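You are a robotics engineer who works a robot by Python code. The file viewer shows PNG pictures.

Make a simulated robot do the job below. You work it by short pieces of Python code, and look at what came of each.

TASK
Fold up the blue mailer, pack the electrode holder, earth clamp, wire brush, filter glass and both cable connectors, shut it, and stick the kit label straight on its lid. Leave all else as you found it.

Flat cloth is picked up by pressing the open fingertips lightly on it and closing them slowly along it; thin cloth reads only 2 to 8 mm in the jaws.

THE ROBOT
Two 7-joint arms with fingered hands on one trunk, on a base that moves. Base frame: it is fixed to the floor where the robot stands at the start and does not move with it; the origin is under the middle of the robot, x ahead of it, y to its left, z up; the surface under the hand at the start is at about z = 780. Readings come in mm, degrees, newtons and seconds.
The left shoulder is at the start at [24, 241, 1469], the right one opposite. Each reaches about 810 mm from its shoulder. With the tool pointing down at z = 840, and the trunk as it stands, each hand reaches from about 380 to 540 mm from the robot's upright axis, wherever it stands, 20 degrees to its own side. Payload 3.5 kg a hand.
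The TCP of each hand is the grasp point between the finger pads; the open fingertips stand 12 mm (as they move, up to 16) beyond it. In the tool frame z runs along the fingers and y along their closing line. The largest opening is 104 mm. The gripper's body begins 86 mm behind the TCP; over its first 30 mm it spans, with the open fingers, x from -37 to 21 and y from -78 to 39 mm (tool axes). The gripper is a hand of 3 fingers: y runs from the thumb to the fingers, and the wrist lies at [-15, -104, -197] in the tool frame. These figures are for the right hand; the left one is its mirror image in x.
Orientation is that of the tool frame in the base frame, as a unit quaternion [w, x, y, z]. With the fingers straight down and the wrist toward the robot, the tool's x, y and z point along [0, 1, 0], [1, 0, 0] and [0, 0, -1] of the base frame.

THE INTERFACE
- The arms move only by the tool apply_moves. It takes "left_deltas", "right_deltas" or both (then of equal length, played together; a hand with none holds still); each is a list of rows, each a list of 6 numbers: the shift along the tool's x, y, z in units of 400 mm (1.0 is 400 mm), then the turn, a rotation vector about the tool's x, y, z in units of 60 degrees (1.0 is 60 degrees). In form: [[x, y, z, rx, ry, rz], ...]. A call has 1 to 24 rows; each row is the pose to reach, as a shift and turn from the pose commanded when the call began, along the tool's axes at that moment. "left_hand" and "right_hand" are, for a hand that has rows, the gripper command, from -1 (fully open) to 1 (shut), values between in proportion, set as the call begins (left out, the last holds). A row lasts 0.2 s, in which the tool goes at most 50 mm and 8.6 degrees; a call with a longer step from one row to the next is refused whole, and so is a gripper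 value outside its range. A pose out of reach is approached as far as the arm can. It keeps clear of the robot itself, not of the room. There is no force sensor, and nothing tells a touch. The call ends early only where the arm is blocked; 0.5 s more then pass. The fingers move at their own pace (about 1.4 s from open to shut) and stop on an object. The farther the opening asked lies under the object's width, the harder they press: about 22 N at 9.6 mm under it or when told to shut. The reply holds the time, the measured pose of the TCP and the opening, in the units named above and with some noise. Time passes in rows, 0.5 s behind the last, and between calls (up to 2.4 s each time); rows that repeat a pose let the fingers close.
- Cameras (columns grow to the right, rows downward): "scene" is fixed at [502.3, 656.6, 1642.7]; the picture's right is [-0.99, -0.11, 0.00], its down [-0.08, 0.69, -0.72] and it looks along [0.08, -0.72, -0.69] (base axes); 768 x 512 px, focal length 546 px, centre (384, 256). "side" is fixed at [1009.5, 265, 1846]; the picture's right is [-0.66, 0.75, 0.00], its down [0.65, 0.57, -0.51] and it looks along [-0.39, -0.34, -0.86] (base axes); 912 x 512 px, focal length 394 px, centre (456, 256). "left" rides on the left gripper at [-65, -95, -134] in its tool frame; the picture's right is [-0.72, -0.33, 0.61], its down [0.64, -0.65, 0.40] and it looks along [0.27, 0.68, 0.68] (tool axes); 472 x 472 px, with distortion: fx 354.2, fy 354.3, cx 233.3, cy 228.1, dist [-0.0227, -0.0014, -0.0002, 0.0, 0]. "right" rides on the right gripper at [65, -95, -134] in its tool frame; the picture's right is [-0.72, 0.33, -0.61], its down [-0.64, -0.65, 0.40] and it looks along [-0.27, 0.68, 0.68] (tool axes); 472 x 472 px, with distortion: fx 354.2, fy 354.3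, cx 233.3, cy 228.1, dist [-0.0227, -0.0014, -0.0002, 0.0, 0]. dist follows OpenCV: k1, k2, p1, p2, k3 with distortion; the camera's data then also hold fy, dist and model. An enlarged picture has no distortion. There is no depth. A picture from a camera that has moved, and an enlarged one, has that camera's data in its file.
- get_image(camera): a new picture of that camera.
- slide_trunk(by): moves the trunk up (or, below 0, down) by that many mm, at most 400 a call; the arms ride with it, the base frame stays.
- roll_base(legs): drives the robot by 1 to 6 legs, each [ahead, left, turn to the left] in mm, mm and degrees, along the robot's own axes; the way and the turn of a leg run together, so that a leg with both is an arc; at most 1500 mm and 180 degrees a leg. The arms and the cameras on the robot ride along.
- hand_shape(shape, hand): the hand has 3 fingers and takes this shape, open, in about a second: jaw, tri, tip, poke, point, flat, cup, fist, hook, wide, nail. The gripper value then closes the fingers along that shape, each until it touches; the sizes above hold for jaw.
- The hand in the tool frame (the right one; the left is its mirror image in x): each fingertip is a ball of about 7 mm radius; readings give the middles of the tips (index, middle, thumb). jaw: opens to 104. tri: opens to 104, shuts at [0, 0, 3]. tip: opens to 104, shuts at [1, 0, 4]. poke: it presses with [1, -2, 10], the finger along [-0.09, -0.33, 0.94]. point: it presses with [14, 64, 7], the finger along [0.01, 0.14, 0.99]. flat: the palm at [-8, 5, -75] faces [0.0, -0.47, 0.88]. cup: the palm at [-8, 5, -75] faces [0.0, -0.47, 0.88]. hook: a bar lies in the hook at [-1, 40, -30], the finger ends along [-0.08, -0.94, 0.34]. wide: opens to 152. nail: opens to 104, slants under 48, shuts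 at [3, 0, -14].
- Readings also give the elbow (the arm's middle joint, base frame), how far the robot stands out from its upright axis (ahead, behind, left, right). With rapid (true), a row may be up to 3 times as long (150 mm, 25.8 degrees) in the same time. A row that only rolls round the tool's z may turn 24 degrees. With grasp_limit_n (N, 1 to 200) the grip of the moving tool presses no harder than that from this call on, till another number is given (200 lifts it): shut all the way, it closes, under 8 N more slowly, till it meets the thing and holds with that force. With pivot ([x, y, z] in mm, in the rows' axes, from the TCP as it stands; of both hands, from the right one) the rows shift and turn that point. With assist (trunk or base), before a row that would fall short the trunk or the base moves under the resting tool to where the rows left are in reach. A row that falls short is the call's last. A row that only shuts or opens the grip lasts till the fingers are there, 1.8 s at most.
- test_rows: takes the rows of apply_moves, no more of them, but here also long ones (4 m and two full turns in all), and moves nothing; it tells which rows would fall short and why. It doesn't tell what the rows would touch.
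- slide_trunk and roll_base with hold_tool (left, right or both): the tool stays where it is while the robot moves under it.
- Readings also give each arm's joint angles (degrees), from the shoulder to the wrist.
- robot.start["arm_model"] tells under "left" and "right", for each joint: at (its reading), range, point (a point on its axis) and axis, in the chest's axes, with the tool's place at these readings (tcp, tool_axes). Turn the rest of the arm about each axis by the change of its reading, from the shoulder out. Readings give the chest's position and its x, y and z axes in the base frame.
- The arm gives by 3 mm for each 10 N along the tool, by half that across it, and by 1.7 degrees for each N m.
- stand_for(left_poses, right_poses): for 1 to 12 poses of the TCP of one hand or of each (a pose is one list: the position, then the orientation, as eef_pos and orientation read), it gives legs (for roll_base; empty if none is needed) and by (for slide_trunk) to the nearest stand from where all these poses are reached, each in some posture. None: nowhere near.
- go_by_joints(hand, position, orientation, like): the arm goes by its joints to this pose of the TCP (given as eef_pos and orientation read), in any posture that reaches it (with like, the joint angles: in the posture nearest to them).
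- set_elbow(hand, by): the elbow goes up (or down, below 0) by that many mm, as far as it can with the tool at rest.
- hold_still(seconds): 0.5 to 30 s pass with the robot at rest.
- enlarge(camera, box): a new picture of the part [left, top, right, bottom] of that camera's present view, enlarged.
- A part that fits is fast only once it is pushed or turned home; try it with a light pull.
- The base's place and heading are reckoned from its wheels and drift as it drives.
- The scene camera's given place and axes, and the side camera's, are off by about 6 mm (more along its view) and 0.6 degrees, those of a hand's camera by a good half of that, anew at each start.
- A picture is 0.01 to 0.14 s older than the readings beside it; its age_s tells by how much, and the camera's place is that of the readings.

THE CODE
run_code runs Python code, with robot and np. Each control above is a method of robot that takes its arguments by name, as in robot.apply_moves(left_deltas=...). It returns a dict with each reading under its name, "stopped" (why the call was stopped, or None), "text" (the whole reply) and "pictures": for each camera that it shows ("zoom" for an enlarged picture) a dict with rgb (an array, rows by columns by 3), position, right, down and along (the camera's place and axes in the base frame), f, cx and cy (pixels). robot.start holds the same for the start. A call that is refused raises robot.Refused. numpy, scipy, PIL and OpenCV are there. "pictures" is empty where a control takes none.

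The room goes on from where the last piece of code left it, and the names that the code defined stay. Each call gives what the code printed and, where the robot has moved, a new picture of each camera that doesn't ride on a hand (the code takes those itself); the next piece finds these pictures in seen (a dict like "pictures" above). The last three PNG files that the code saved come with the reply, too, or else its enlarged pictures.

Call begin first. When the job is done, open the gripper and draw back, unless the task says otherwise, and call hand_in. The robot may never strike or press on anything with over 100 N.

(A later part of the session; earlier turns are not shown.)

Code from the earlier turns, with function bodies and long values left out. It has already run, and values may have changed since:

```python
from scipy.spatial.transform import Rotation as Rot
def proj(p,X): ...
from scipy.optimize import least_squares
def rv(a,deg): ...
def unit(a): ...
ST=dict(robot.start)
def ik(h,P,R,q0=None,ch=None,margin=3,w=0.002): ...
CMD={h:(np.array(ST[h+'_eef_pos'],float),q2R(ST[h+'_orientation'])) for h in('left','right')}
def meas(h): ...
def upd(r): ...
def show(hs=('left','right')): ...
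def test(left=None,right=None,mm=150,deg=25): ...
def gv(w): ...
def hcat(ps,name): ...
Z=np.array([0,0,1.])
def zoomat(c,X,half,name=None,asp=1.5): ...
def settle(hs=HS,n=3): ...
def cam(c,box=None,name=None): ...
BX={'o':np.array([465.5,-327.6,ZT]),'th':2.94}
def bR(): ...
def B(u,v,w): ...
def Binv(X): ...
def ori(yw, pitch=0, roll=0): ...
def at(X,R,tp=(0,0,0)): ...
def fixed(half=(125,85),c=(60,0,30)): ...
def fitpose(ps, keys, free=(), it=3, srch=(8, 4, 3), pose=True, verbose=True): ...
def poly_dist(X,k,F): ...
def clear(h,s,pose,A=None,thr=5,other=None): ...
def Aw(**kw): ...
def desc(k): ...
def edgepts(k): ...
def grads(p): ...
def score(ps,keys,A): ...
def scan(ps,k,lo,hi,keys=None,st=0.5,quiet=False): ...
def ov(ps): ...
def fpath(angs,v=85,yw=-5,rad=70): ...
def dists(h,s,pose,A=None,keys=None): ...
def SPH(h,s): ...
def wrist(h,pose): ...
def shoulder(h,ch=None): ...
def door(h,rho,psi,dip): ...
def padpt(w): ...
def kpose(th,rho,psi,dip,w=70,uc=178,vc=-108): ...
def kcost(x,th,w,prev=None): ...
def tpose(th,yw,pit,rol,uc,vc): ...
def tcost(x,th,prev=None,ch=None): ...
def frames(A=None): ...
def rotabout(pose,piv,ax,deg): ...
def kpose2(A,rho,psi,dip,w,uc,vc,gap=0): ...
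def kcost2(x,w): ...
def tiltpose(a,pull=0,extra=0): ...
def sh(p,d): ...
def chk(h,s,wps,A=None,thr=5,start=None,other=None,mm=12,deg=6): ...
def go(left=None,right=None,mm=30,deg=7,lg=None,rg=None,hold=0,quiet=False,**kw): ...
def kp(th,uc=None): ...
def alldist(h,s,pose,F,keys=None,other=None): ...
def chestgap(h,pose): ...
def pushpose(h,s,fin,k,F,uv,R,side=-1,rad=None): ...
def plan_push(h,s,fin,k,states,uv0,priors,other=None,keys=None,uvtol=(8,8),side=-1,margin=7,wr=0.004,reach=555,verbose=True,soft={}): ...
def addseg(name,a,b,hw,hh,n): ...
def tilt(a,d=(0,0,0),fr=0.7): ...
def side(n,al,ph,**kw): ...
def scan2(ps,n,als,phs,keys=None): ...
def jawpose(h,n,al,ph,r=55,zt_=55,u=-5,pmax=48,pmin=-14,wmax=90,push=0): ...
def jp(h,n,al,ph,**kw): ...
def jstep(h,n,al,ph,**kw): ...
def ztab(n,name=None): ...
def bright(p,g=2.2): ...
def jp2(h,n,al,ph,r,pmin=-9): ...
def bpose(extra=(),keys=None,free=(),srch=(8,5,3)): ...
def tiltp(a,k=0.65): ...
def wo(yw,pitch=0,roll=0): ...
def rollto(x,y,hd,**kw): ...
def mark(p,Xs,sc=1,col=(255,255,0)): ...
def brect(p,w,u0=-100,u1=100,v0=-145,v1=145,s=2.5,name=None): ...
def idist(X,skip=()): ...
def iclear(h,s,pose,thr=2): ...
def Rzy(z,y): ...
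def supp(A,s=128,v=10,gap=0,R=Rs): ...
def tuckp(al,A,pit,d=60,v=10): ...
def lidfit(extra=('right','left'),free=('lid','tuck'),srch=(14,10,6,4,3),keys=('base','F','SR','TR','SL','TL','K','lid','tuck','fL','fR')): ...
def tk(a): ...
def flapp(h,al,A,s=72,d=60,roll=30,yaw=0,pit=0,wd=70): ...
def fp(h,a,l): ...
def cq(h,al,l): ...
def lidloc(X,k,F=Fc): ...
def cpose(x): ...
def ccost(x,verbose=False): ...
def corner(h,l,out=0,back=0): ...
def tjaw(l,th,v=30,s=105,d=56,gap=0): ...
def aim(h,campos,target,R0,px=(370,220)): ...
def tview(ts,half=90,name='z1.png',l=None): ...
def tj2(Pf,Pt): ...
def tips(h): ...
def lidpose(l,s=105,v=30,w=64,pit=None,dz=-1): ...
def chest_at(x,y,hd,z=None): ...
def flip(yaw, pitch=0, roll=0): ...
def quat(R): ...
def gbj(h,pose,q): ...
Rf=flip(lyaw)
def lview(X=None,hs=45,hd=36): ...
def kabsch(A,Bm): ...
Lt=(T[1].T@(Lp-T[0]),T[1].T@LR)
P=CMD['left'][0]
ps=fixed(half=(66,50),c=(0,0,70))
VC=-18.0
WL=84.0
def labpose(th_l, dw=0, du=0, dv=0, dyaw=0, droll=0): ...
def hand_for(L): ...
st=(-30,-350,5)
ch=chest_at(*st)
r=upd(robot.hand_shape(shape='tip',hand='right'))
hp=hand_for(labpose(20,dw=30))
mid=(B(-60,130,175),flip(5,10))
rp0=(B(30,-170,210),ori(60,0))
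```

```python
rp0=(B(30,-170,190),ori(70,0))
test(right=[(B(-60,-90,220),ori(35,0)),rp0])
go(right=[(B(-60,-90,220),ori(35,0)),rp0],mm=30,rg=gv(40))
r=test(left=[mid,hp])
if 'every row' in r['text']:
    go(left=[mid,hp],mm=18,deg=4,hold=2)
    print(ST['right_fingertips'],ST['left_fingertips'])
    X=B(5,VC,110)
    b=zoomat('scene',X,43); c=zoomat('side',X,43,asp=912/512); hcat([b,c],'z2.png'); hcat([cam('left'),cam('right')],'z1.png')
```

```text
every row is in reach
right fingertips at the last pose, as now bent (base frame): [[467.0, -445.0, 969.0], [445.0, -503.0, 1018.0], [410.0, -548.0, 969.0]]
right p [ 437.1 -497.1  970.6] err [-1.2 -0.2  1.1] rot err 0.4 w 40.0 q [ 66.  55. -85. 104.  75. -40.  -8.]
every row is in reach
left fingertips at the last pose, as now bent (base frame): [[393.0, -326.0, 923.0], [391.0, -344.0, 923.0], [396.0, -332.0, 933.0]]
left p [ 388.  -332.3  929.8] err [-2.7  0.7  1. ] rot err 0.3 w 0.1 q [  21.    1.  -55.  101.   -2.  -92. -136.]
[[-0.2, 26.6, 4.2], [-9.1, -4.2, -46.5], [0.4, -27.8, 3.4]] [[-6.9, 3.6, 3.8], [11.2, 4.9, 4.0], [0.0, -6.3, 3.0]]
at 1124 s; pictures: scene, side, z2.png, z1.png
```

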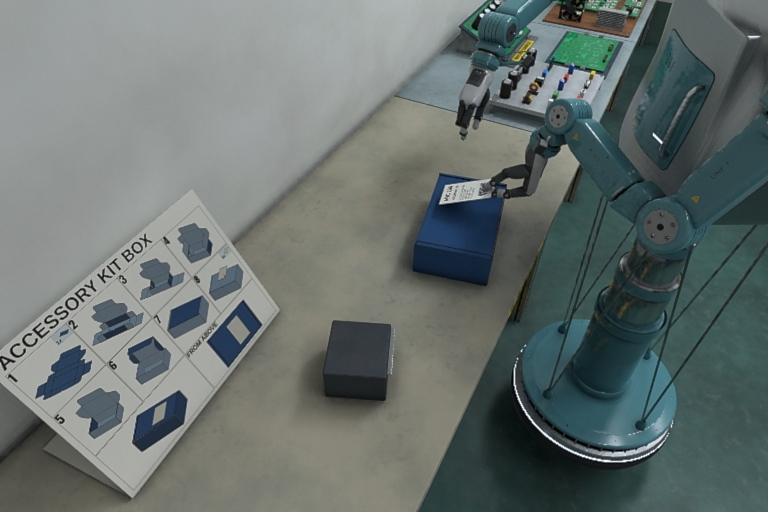

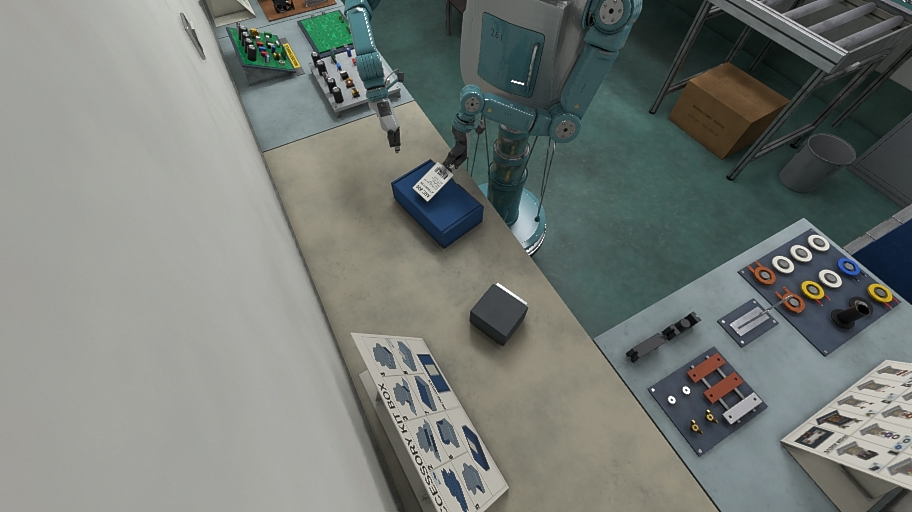

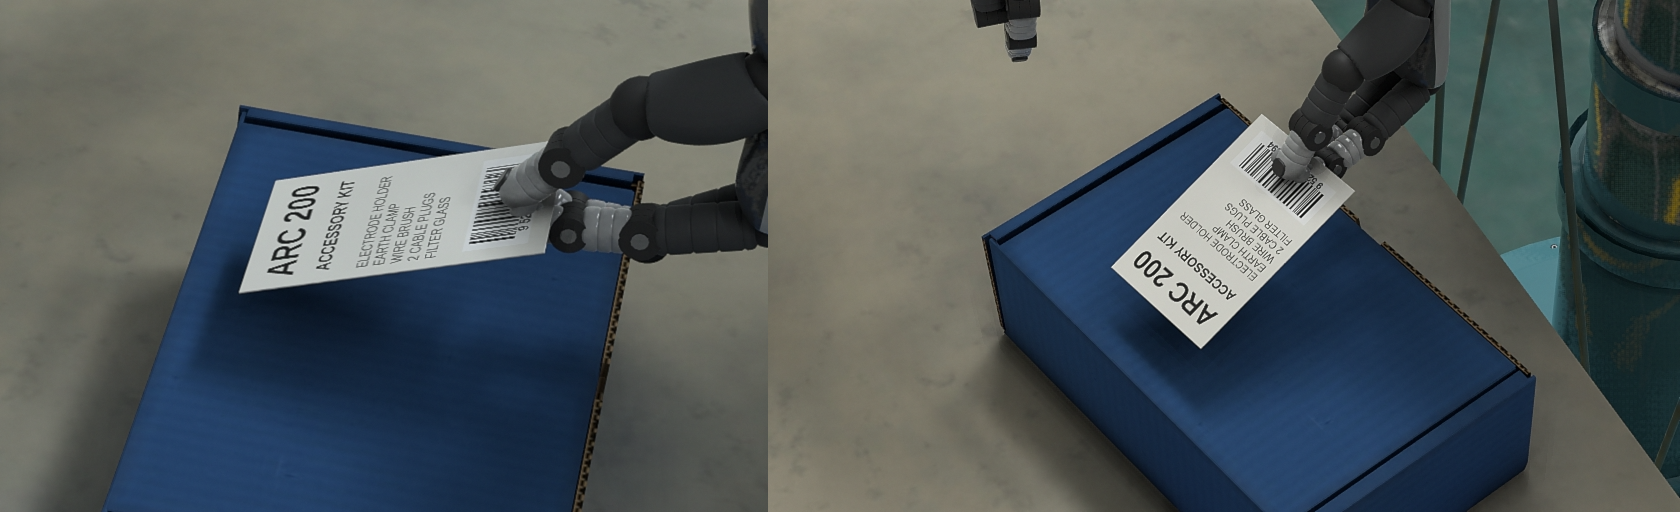

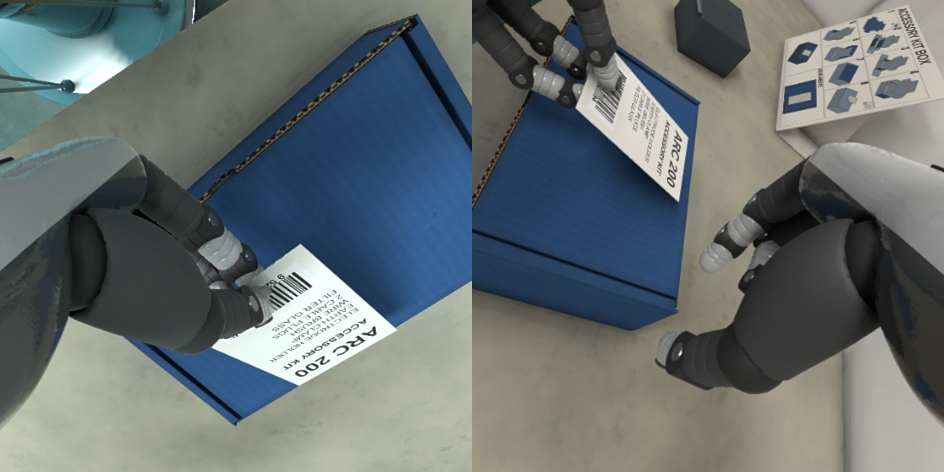

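```python
from scipy.ndimage import map_coordinates, gaussian_filter
LL=np.array([[56.9,-38,0],[56.9,38,0],[-56.9,38,0],[-56.9,-38,0.]])
def labfit(ps,L0,srch=(16,8,4,3),name='z2.png',flat=False):
    P,R=L0; 
    pts=[];tg=[]
    for i in range(4):
        a,b_=LL[i],LL[(i+1)%4]
        for t in np.linspace(.04,.96,24): pts.append(a+(b_-a)*t); tg.append(unit(b_-a))
    pts=np.array(pts);tg=np.array(tg)
    G=[gaussian_filter(np.asarray(p['rgb'])[...,0].astype(float),0.6) for p in ps]
    for s in srch:
        ob=[]
        for p,g in zip(ps,G):
            X=P+pts@R.T; uv=proj(p,X); t2=proj(p,X+tg@R.T)-uv; t2/=np.linalg.norm(t2,axis=1)[:,None]; n=np.c_[t2[:,1],-t2[:,0]]
            cc=proj(p,P); n*=np.sign(((uv-cc)*n).sum(1))[:,None]
            ss=np.arange(-s-3,s+3.01,.25); Q=uv[:,None]+ss[None,:,None]*n[:,None]
            I=map_coordinates(g,[Q[...,1],Q[...,0]],order=1,mode='nearest')
            Iw=np.percentile(g[g>np.percentile(g,90)],50)
            d=I[:,:-8]-I[:,8:]; sm=ss[4:-4]
            k=d.argmax(1); ok=(d.max(1)>35)&(k>0)&(k<len(sm)-1)
            # centroid refinement
            off=np.array([ (lambda w,x:(w*x).sum()/max(w.sum(),1e-6))(np.maximum(d[i,max(k[i]-6,0):k[i]+7]-0.5*d[i,k[i]],0),sm[max(k[i]-6,0):k[i]+7]) for i in range(len(k))])
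            ob.append((p,pts[ok],(uv+off[:,None]*n)[ok],n[ok]))
        def f(x):
            R2=Rot.from_rotvec(x[3:]/100).as_matrix()@R; P2=P+x[:3]
            return np.concatenate([((proj(p,P2+pp@R2.T)-q)*n).sum(1) for p,pp,q,n in ob])
        r=least_squares(f,np.zeros(6),loss='cauchy',f_scale=max(s/6,0.5)); P=P+r.x[:3]; R=Rot.from_rotvec(r.x[3:]/100).as_matrix()@R
    e=Rot.from_matrix(bR().T@R).as_euler('ZYX',degrees=True)
    print('n',len(r.fun),'med',np.median(abs(r.fun)).round(2),'centre',Binv(P).round(1),'yaw,pitch,roll',e.round(2)); print('corners',np.round([Binv(P+R@l) for l in LL],1).tolist())
    if name: hcat([mark(p,P+LL@R.T,1,col=(255,0,0)) for p in ps],name)
    return P,R
def labnow():
    T=meas('left'); return T[0]+T[1]@Lt[0],T[1]@Lt[1]
L=labfit([b,c],labnow()); print(Binv(labnow()[0]))
```

```text
n 170 med 0.17 centre [  0.3 -14.2 132.6] yaw,pitch,roll [ 1.4 20.6  2.3]
corners [[54.0, -50.8, 111.2], [53.2, 25.1, 114.1], [-53.4, 22.4, 154.1], [-52.5, -53.5, 151.2]]
[  0.7 -17.7 134.7]
at 1124 s; pictures: z2.png
```

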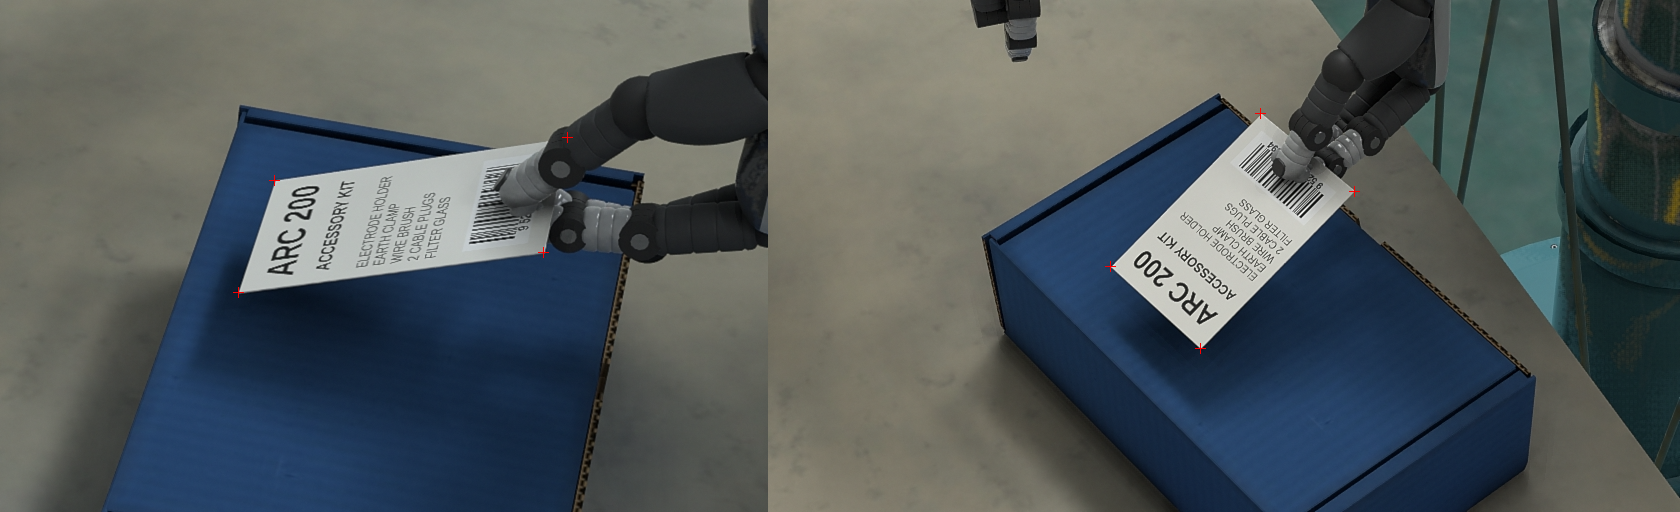

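```python
def relt(L):
    global Lt
    T=CMD['left']; Lt=(T[1].T@(L[0]-T[0]),T[1].T@L[1])
def lsnap():
    X=B(5,VC,100); return [zoomat('scene',X,43),zoomat('side',X,43,asp=912/512)]
relt(L)
hp=hand_for(labpose(20,dw=8)); print(clear('left',0,hp,thr=20))
r=test(left=[hp])
if 'every row' in r['text']:
    go(left=[hp],mm=6,deg=2,hold=3)
    ps=lsnap(); L=labfit(ps,labpose(20,dw=8)); hcat([cam('left'),cam('right')],'z1.png')
```

```text
{'m1-lid': 19.2, 'm2-lid': 19.7}
every row is in reach
left fingertips at the last pose, as now bent (base frame): [[396.0, -329.0, 902.0], [393.0, -347.0, 902.0], [399.0, -335.0, 911.0]]
left p [ 393.5 -336.2  907.7] err [ 0.2 -0.   0.5] rot err 0.2 w 0.1 q [  20.    2.  -55.   97.   -0.  -86. -135.]
n 170 med 0.13 centre [  5.2 -17.2 111. ] yaw,pitch,roll [ 0.1 20.2 -0. ]
corners [[58.7, -55.0, 91.4], [58.6, 21.0, 91.3], [-48.2, 20.7, 130.6], [-48.1, -55.3, 130.7]]
at 1125 s; pictures: scene, side, z2.png, z1.png
```

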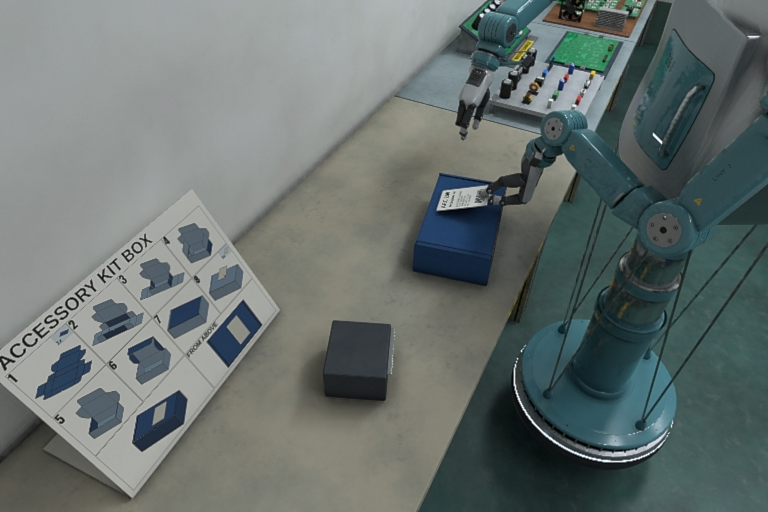

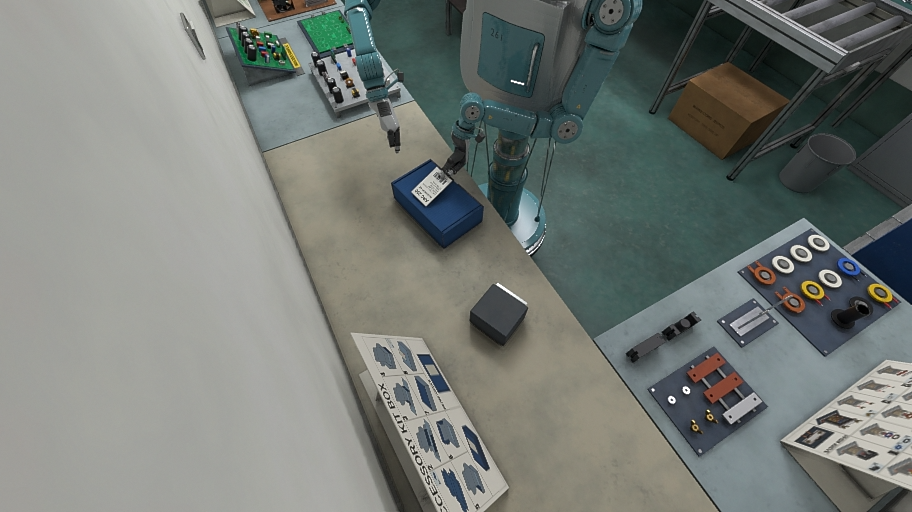

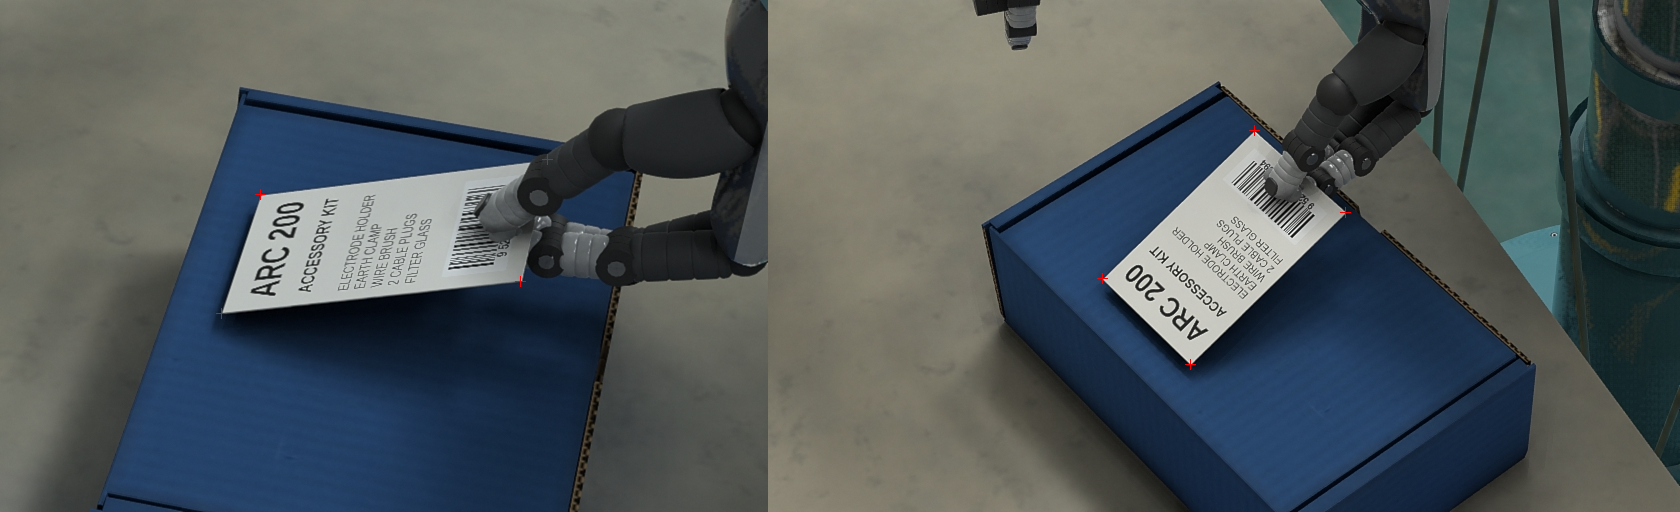

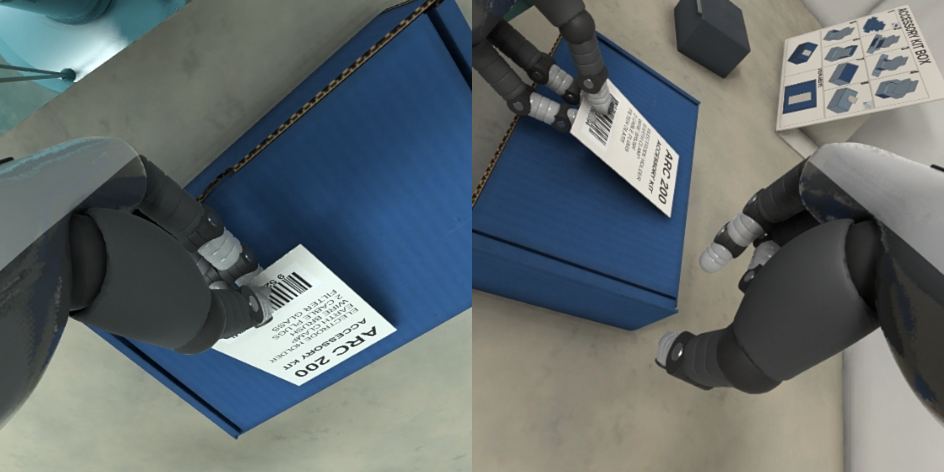

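```python
relt(L); VC=-19
hp=hand_for(labpose(20,dw=0))
rp1=(B(49,VC,WL+40),ori(90,0))
chk('right',40,[(B(49,-80,150),ori(85,0)),rp1],thr=30,other=('left',0,hp))
r=test(right=[(B(49,-80,150),ori(85,0)),rp1])
if 'every row' in r['text']:
    go(right=[(B(49,-80,150),ori(85,0)),rp1],mm=20,deg=5)
    r=test(left=[hp])
    go(left=[hp],mm=2,deg=2,hold=3)
    ps=lsnap(); L=labfit(ps,labpose(20,dw=0),srch=(8,4,3)); hcat([cam('left'),cam('right')],'z1.png')
    def tipsw(h): 
        T=meas(h); return [T[0]+T[1]@np.array(t) for t in ST[h+'_fingertips']]
    print([Binv(t).round(1) for t in tipsw('right')])
    hcat([mark(p,tipsw('right')+tipsw('left'),1,col=(255,0,0)) for p in ps],'z3.png')
```

```text
n 15 reach 517 {'i3-lid': (28.6, 14), 'm3-lid': (28.4, 14), 't3-lid': (27.8, 14)}
every row is in reach
right fingertips at the last pose, as now bent (base frame): [[484.0, -323.0, 901.0], [488.0, -355.0, 952.0], [476.0, -378.0, 902.0]]
right p [ 479.8 -348.5  905.9] err [-0.   2.   2.4] rot err 0.1 w 40.2 q [ 64.  21. -84.  66.  92. -44. -43.]
every row is in reach
left fingertips at the last pose, as now bent (base frame): [[393.0, -334.0, 894.0], [392.0, -349.0, 895.0], [397.0, -338.0, 904.0]]
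left p [ 392.2 -336.6  900.2] err [1.  1.  0.7] rot err 0.4 w 0.1 q [  20.    2.  -55.   96.   -1.  -84. -135.]
n 152 med 0.17 centre [  4.  -20.6 105.7] yaw,pitch,roll [-0.9 17.1 -6.5]
corners [[59.0, -59.2, 93.1], [57.7, 16.3, 84.9], [-51.1, 18.1, 118.4], [-49.7, -57.5, 126.6]]
[array([ 49. ,   9.4, 122.2]), array([ 57.9, -21.3, 173. ]), array([ 48.4, -45. , 123.2])]
at 1130 s; pictures: scene, side, z2.png, z1.png, z3.png
```

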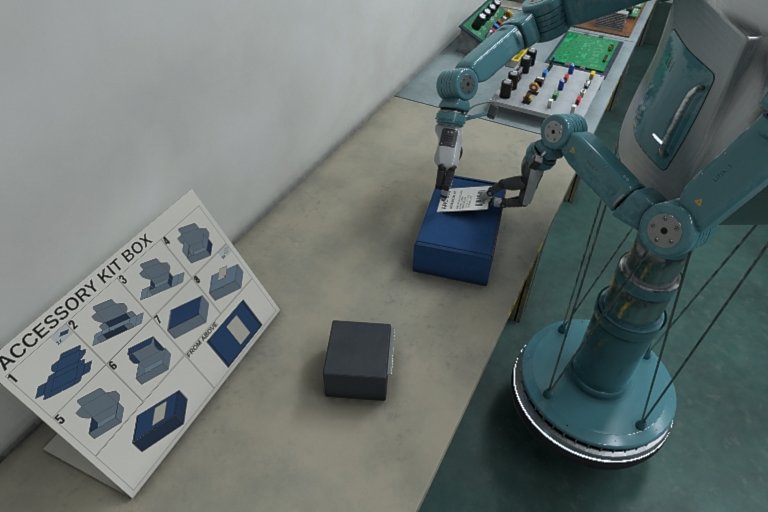

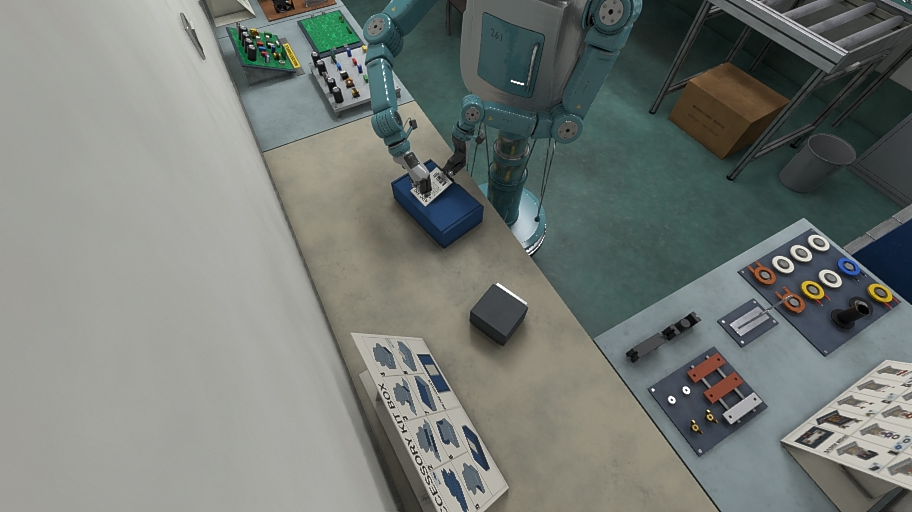

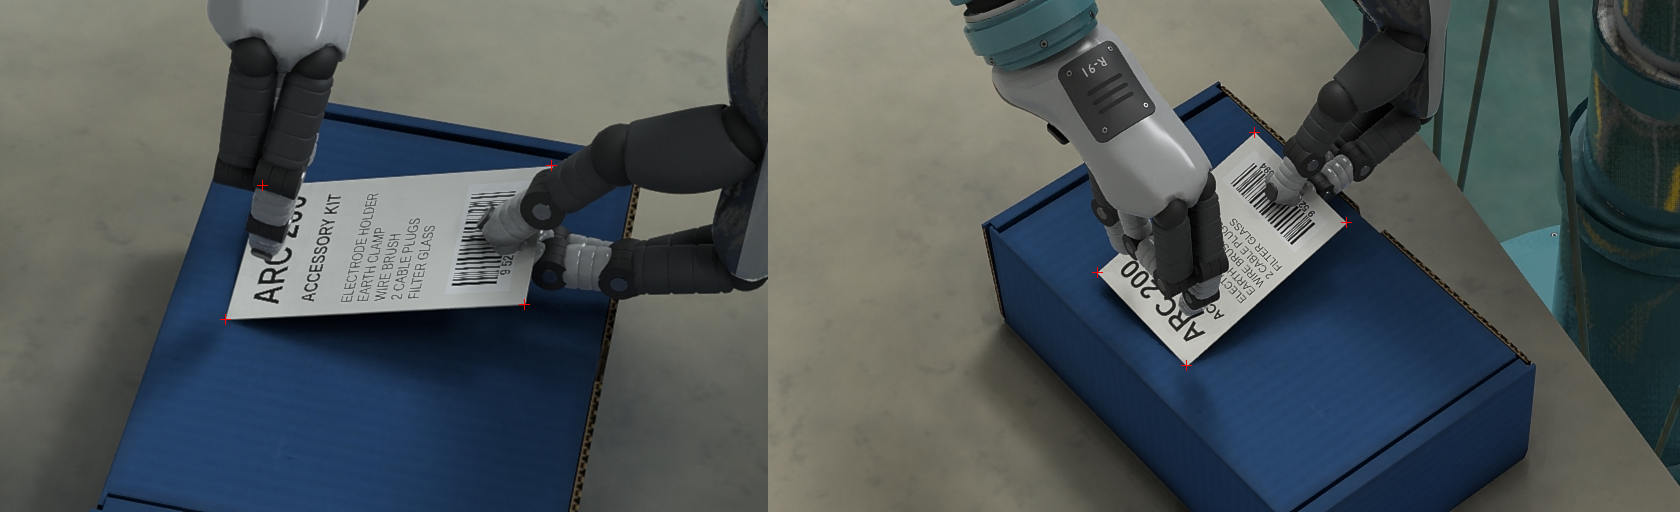

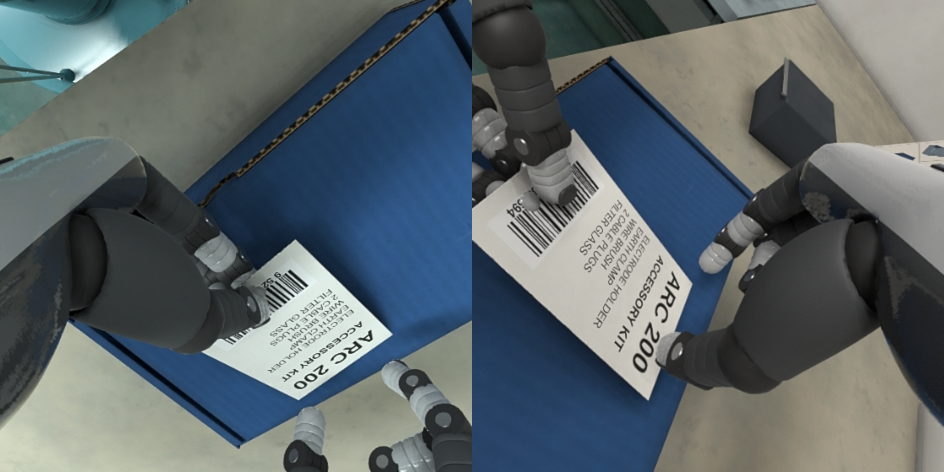

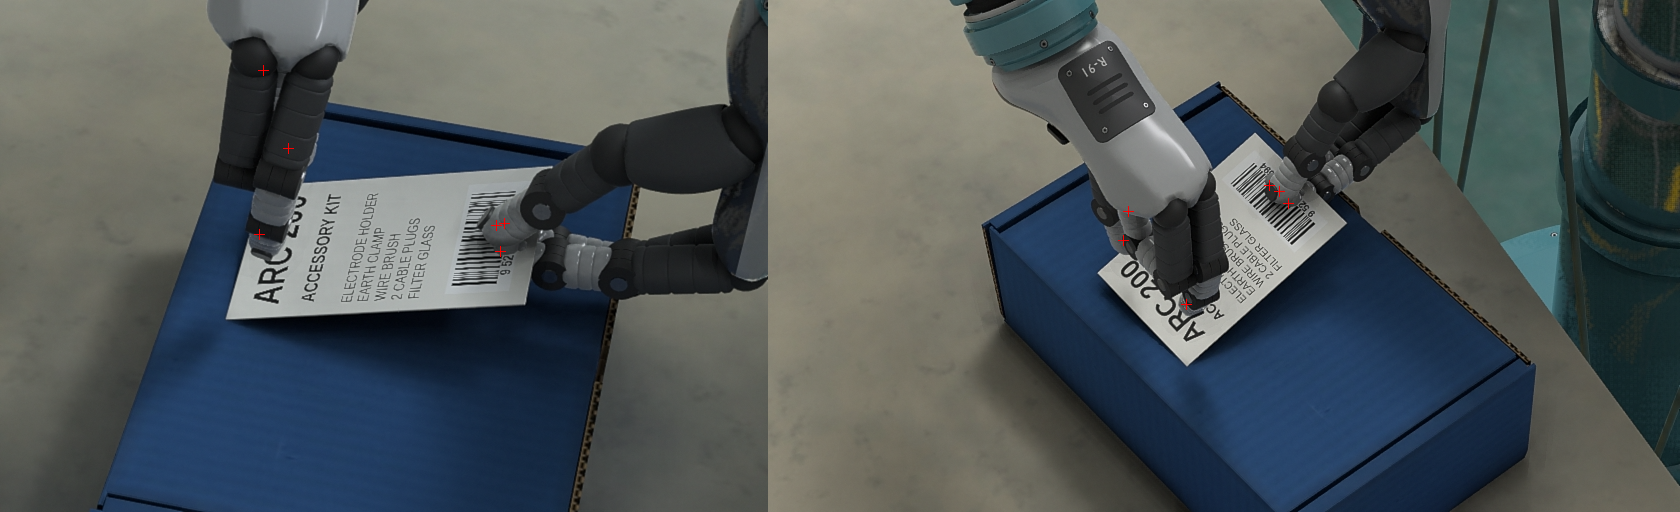

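```python
print(ST['left_fingertips'],ST['left_gripper_width'])
def rpress(wc,u=51,v=-21): return at(B(u,v,wc),ori(90,0),(0,-0.6,3.8))
r=test(right=[rpress(96)])
go(right=[rpress(106)],mm=6,quiet=True); go(right=[rpress(96)],mm=2,hold=2)
print([Binv(t).round(1) for t in tipsw('right')],ST['left_fingertips'])
ps=lsnap(); L=labfit(ps,labpose(18.5,dw=0),srch=(12,6,4,3)); hcat([cam('left'),cam('right')],'z1.png')
```

```text
[[-3.7, 4.3, 4.2], [11.2, 3.1, 3.9], [-0.3, -5.4, 2.6]] 0.1
every row is in reach
right fingertips at the last pose, as now bent (base frame): [[486.0, -325.0, 877.0], [490.0, -357.0, 928.0], [478.0, -379.0, 878.0]]
right p [ 481.5 -350.4  881.7] err [-0.1  1.7  2.4] rot err 0.1 w 40.2 q [ 62.  19. -85.  60.  95. -43. -49.]
[array([50.8,  7.9, 97.9]), array([ 59.8, -22.8, 148.7]), array([ 50.3, -46.5,  98.9])] [[-3.7, 4.3, 4.2], [11.6, 4.9, 4.7], [-0.3, -5.4, 2.6]]
n 141 med 0.18 centre [  3.5 -20.7 104.1] yaw,pitch,roll [-0.7 19.2 -0.9]
corners [[57.0, -59.4, 85.9], [57.6, 16.6, 84.8], [-49.9, 18.0, 122.3], [-50.5, -58.0, 123.3]]
at 1132 s; pictures: scene, side, z2.png, z1.png
```

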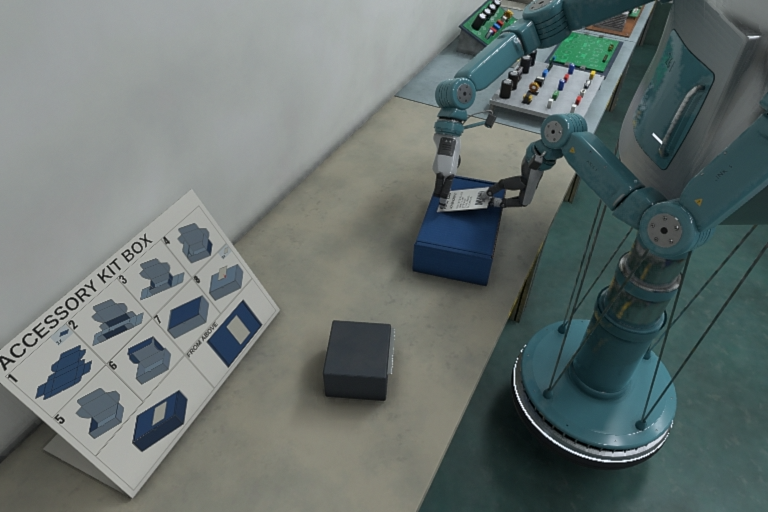

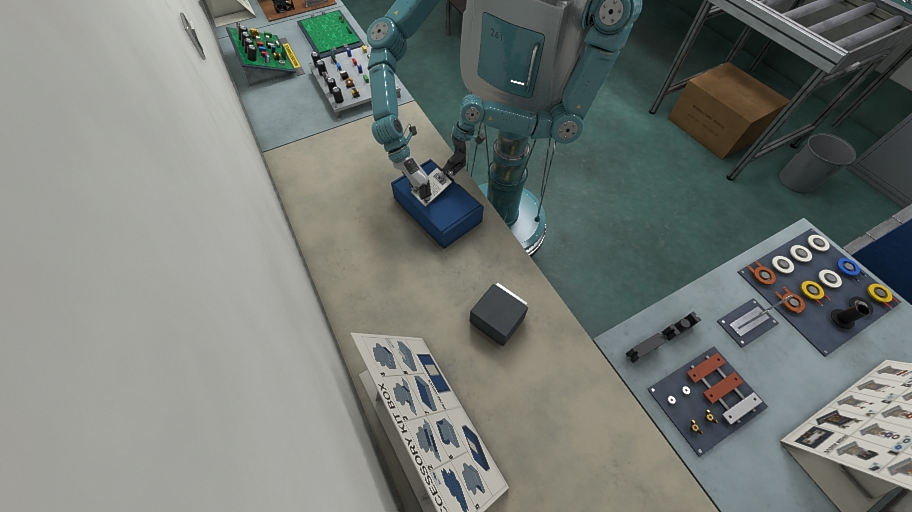

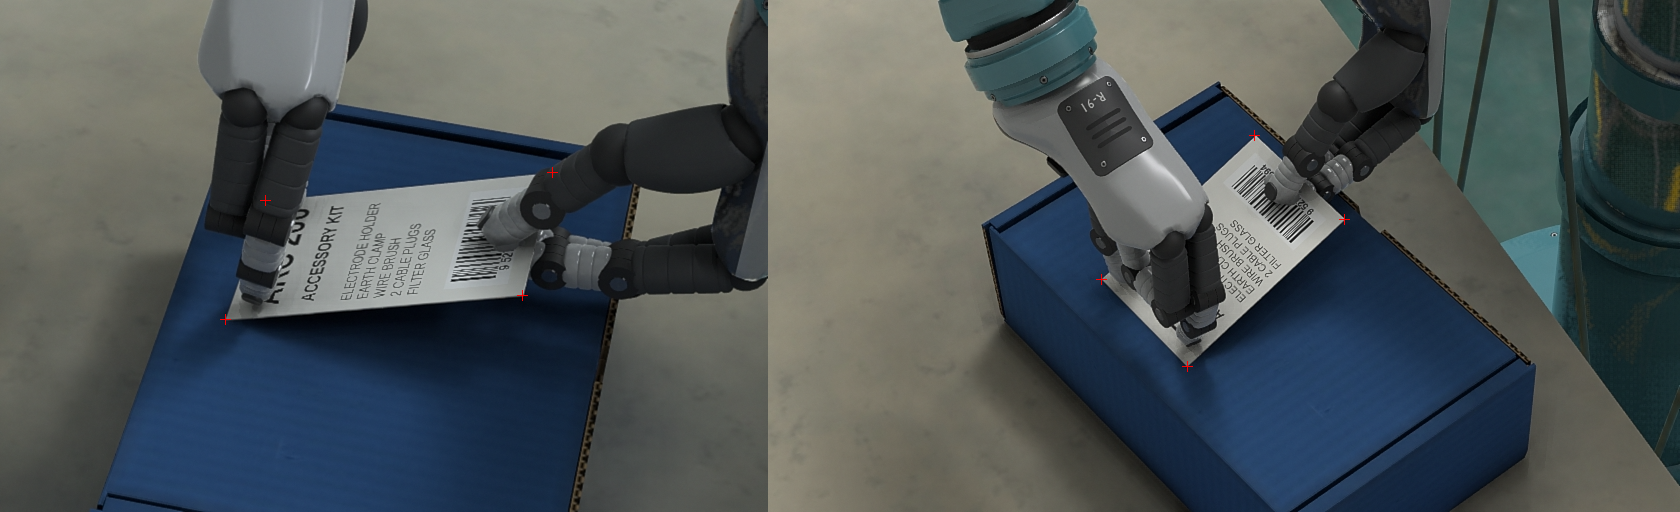

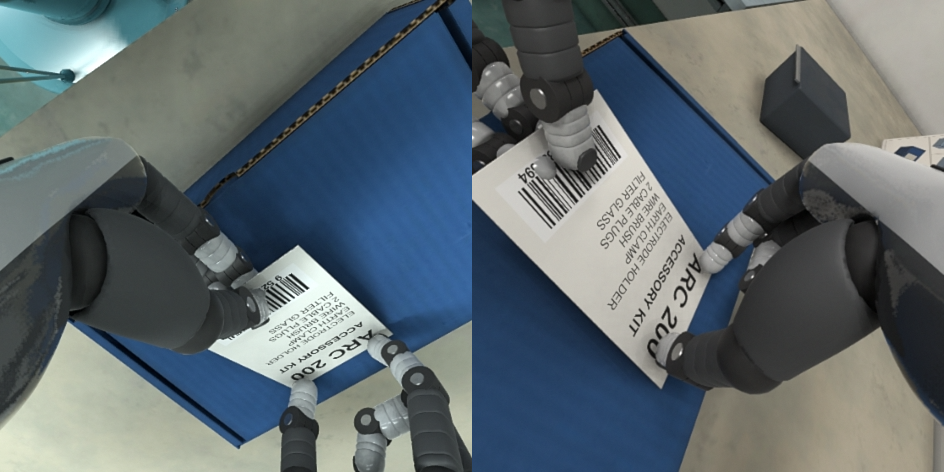

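```python
go(left=[sh(CMD['left'],[0,-1.2,0])],hold=1)
go(right=[rpress(92)],mm=1.5,hold=3)
print([Binv(t).round(1) for t in tipsw('right')],ST['left_fingertips'])
ps=lsnap(); L=labfit(ps,L,srch=(6,4,3)); hcat([cam('left'),cam('right')],'z1.png')
```

```text
left p [ 390.7 -336.6  900.2] err [-0.3  2.2  0.7] rot err 0.3 w 0.1 q [  20.    1.  -55.   96.   -1.  -84. -135.]
right p [ 482.1 -349.8  880.1] err [0.5 2.3 4.8] rot err 0.2 w 40.2 q [ 62.  19. -84.  60.  95. -43. -49.]
[array([51.4,  8.6, 96.4]), array([ 60.2, -22.1, 147.1]), array([ 50.8, -45.8,  97.3])] [[-5.0, 3.4, 3.8], [11.6, 4.9, 4.7], [0.6, -5.5, 2.8]]
n 135 med 0.15 centre [  3.6 -21.7 103.8] yaw,pitch,roll [ 0.1 19.4 -0.3]
corners [[57.4, -59.6, 85.1], [57.1, 16.4, 84.7], [-50.2, 16.2, 122.5], [-50.0, -59.8, 122.8]]
at 1134 s; pictures: scene, side, z2.png, z1.png
```

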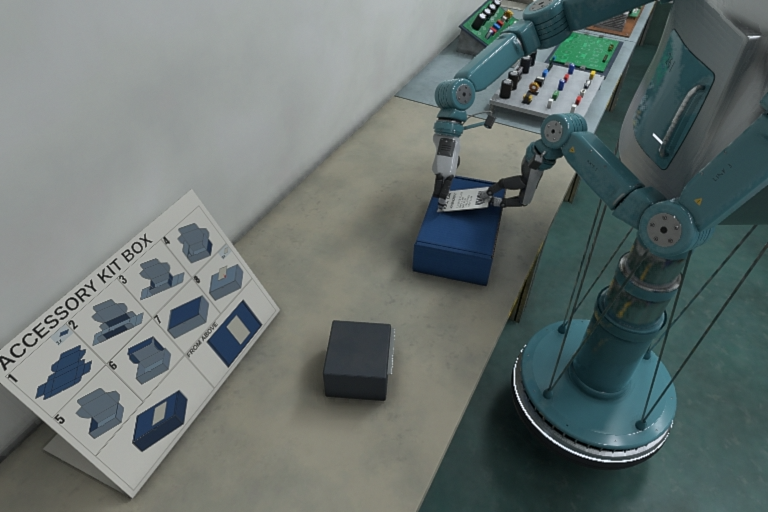

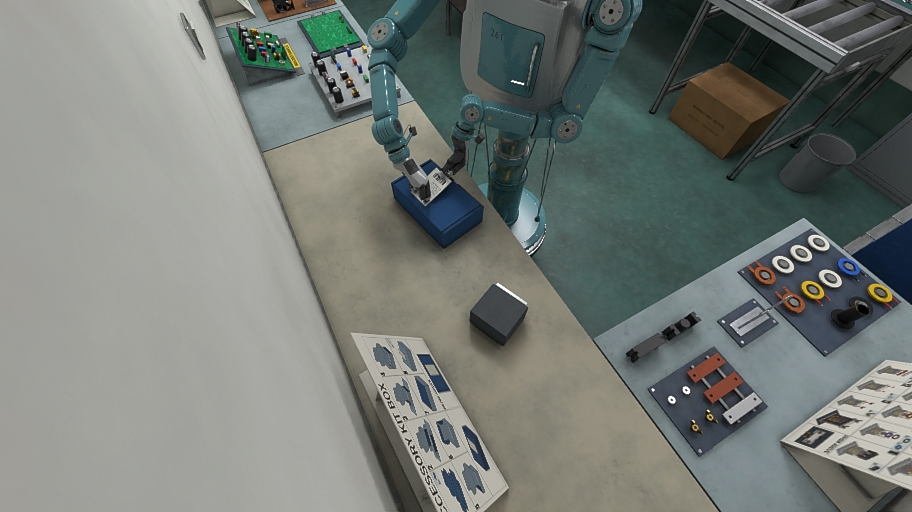

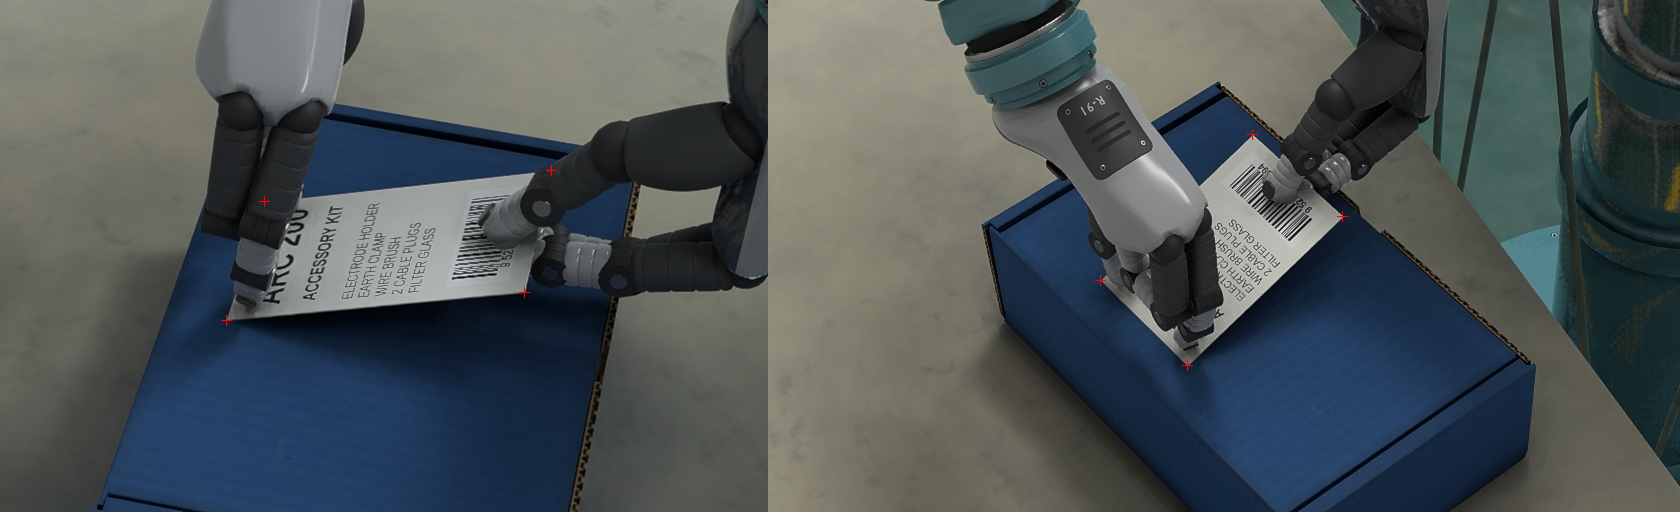

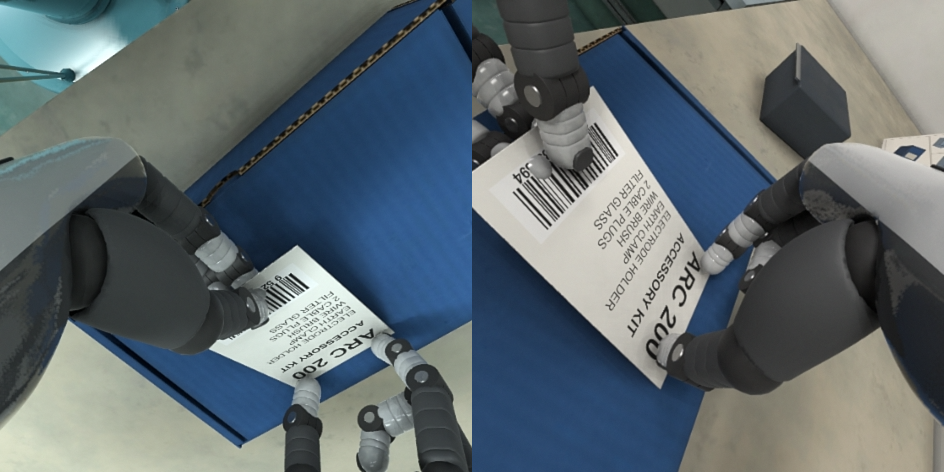

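```python
go(right=[rpress(90)],mm=1,hold=1)
hp=sh(CMD['left'],[0,0,4]); print(clear('left',12,hp,thr=20))
go(left=[hp],lg=gv(7),mm=1.5,hold=4)
print(ST['left_fingertips'])
ps=lsnap(); L=labfit(ps,L,srch=(10,6,4,3)); hcat([cam('left'),cam('right')],'z1.png')
```

```text
right p [ 482.8 -349.4  878.3] err [1.2 2.7 5. ] rot err 0.4 w 36.1 q [ 61.  19. -84.  60.  95. -42. -50.]
{'m1-F': 14.3, 'm2-F': 14.8, 'm1-lid': 12.6, 'm2-lid': 12.1, 'm3-lid': 13.4, 'm1-tuck': 13.5, 'm2-tuck': 13.4}
left p [ 391.  -337.4  904.5] err [0.  1.4 1. ] rot err 0.4 w 6.7 q [  20.    1.  -55.   97.   -1.  -85. -135.]
[[-7.7, 9.8, 4.6], [11.0, 11.3, 3.7], [0.0, -10.9, 3.8]]
n 132 med 0.18 centre [  2.8 -21.3 103.7] yaw,pitch,roll [-0.2 19.2 -0.3]
corners [[56.4, -59.5, 85.1], [56.6, 16.5, 84.8], [-50.9, 16.9, 122.3], [-51.0, -59.1, 122.6]]
at 1137 s; pictures: scene, side, z2.png, z1.png
```

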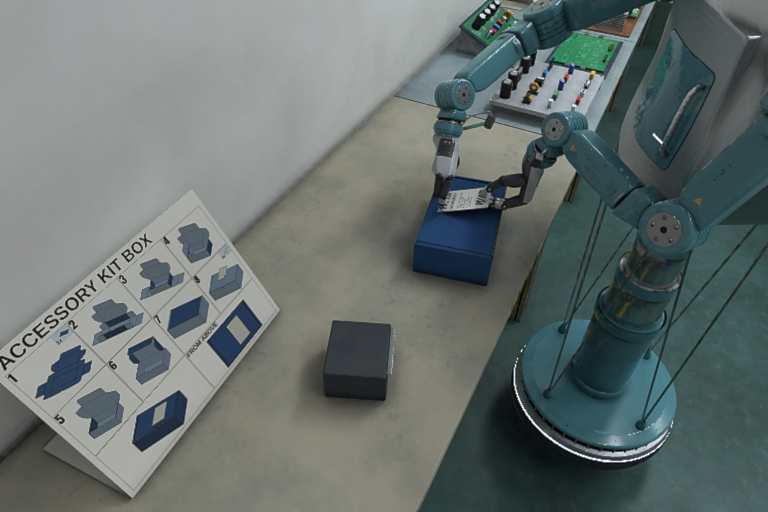

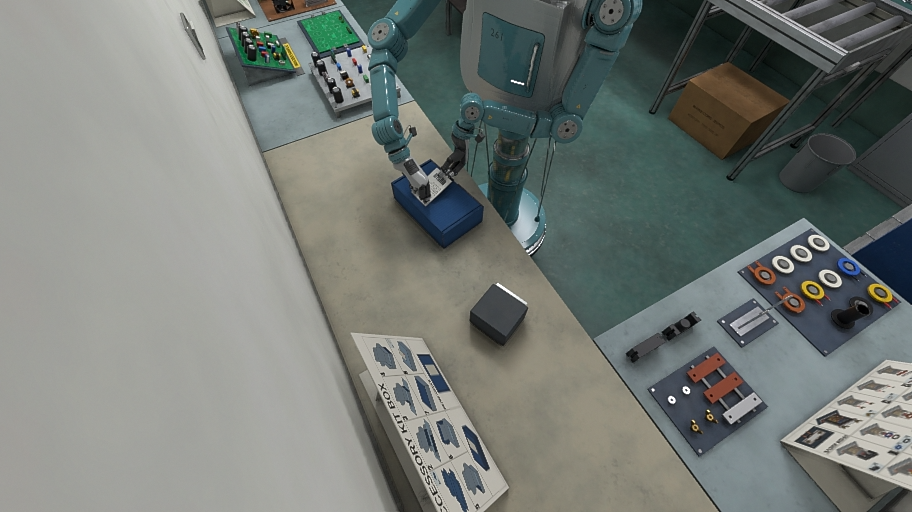

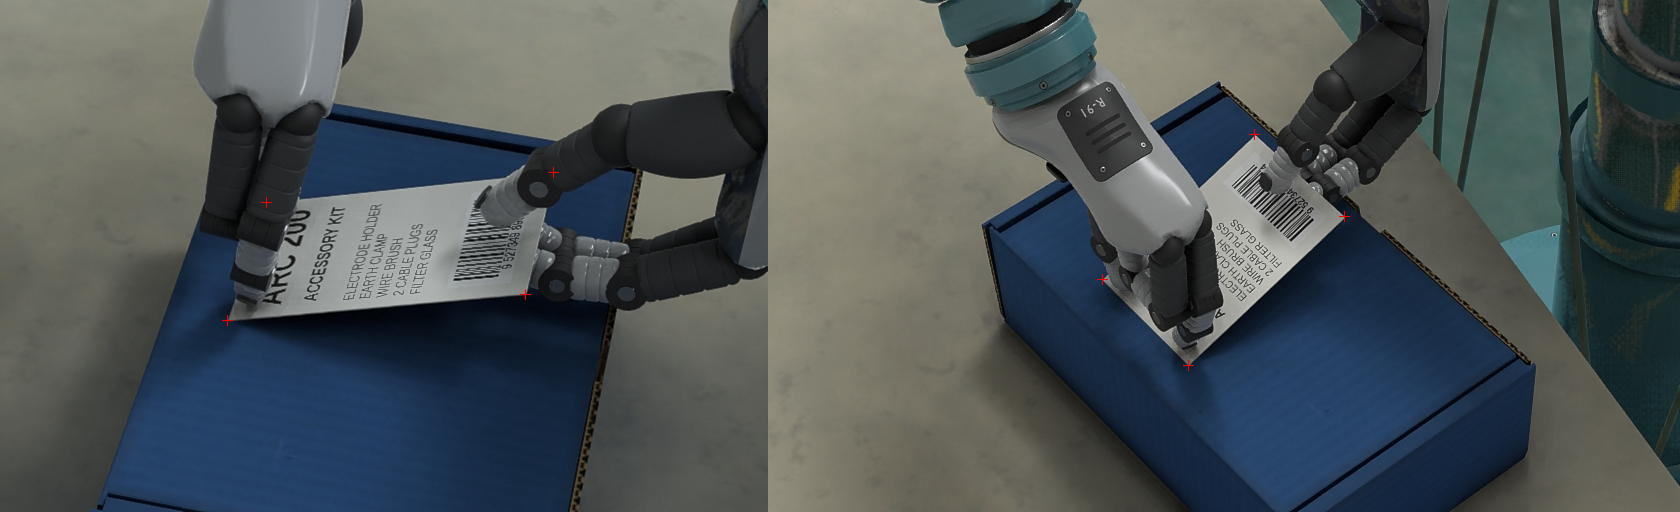

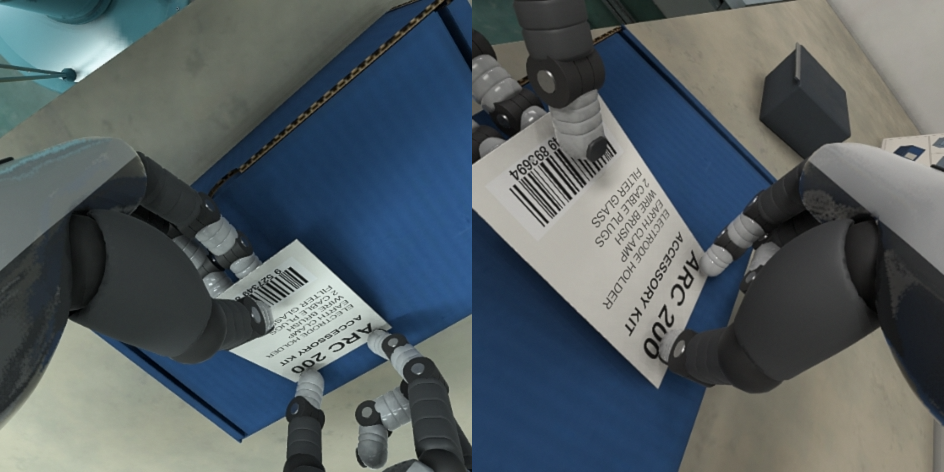

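```python
h0=CMD['left']
wps=[sh(h0,[-14,0,-3]),sh(h0,[-32,0,-3])]
chk('left',8,wps,thr=15); r=test(left=wps)
go(left=wps,mm=2,hold=2)
ps=lsnap(); L=labfit(ps,(B(0,-21.3,85),bR()),srch=(14,6,4,3)); hcat([cam('left'),cam('right')],'z1.png'); show()
```

```text
n 4 reach 424 {'m2-lid': (11.7, 1), 'm3-lid': (12.5, 1), 'm2-tuck': (13.0, 1), 'm2-F': (14.2, 1), 'm3-tuck': (13.8, 2)}
every row is in reach
left fingertips at the last pose, as now bent (base frame): [[359.0, -326.0, 890.0], [356.0, -345.0, 890.0], [367.0, -334.0, 909.0]]
left p [ 358.7 -334.3  900. ] err [-0.6 -0.3 -0.5] rot err 0.4 w 6.1 q [  15.    4.  -57.  102.   -4.  -86. -134.]
n 155 med 0.2 centre [ -1.2 -21.9  84.3] yaw,pitch,roll [-0.3 -0.2 -0.2]
corners [[55.5, -60.2, 84.6], [55.8, 15.8, 84.3], [-58.0, 16.4, 84.0], [-58.3, -59.6, 84.3]]
left p [ 358.7 -334.3  900. ] err [-0.6 -0.3 -0.5] rot err 0.4 w 6.1 q [  15.    4.  -57.  102.   -4.  -86. -134.]
right p [ 481.1 -350.5  876.8] err [-0.5  1.6  3.5] rot err 0.2 w 40.4 q [ 61.  18. -84.  59.  95. -42. -50.]
at 1141 s; pictures: scene, side, z2.png, z1.png
```

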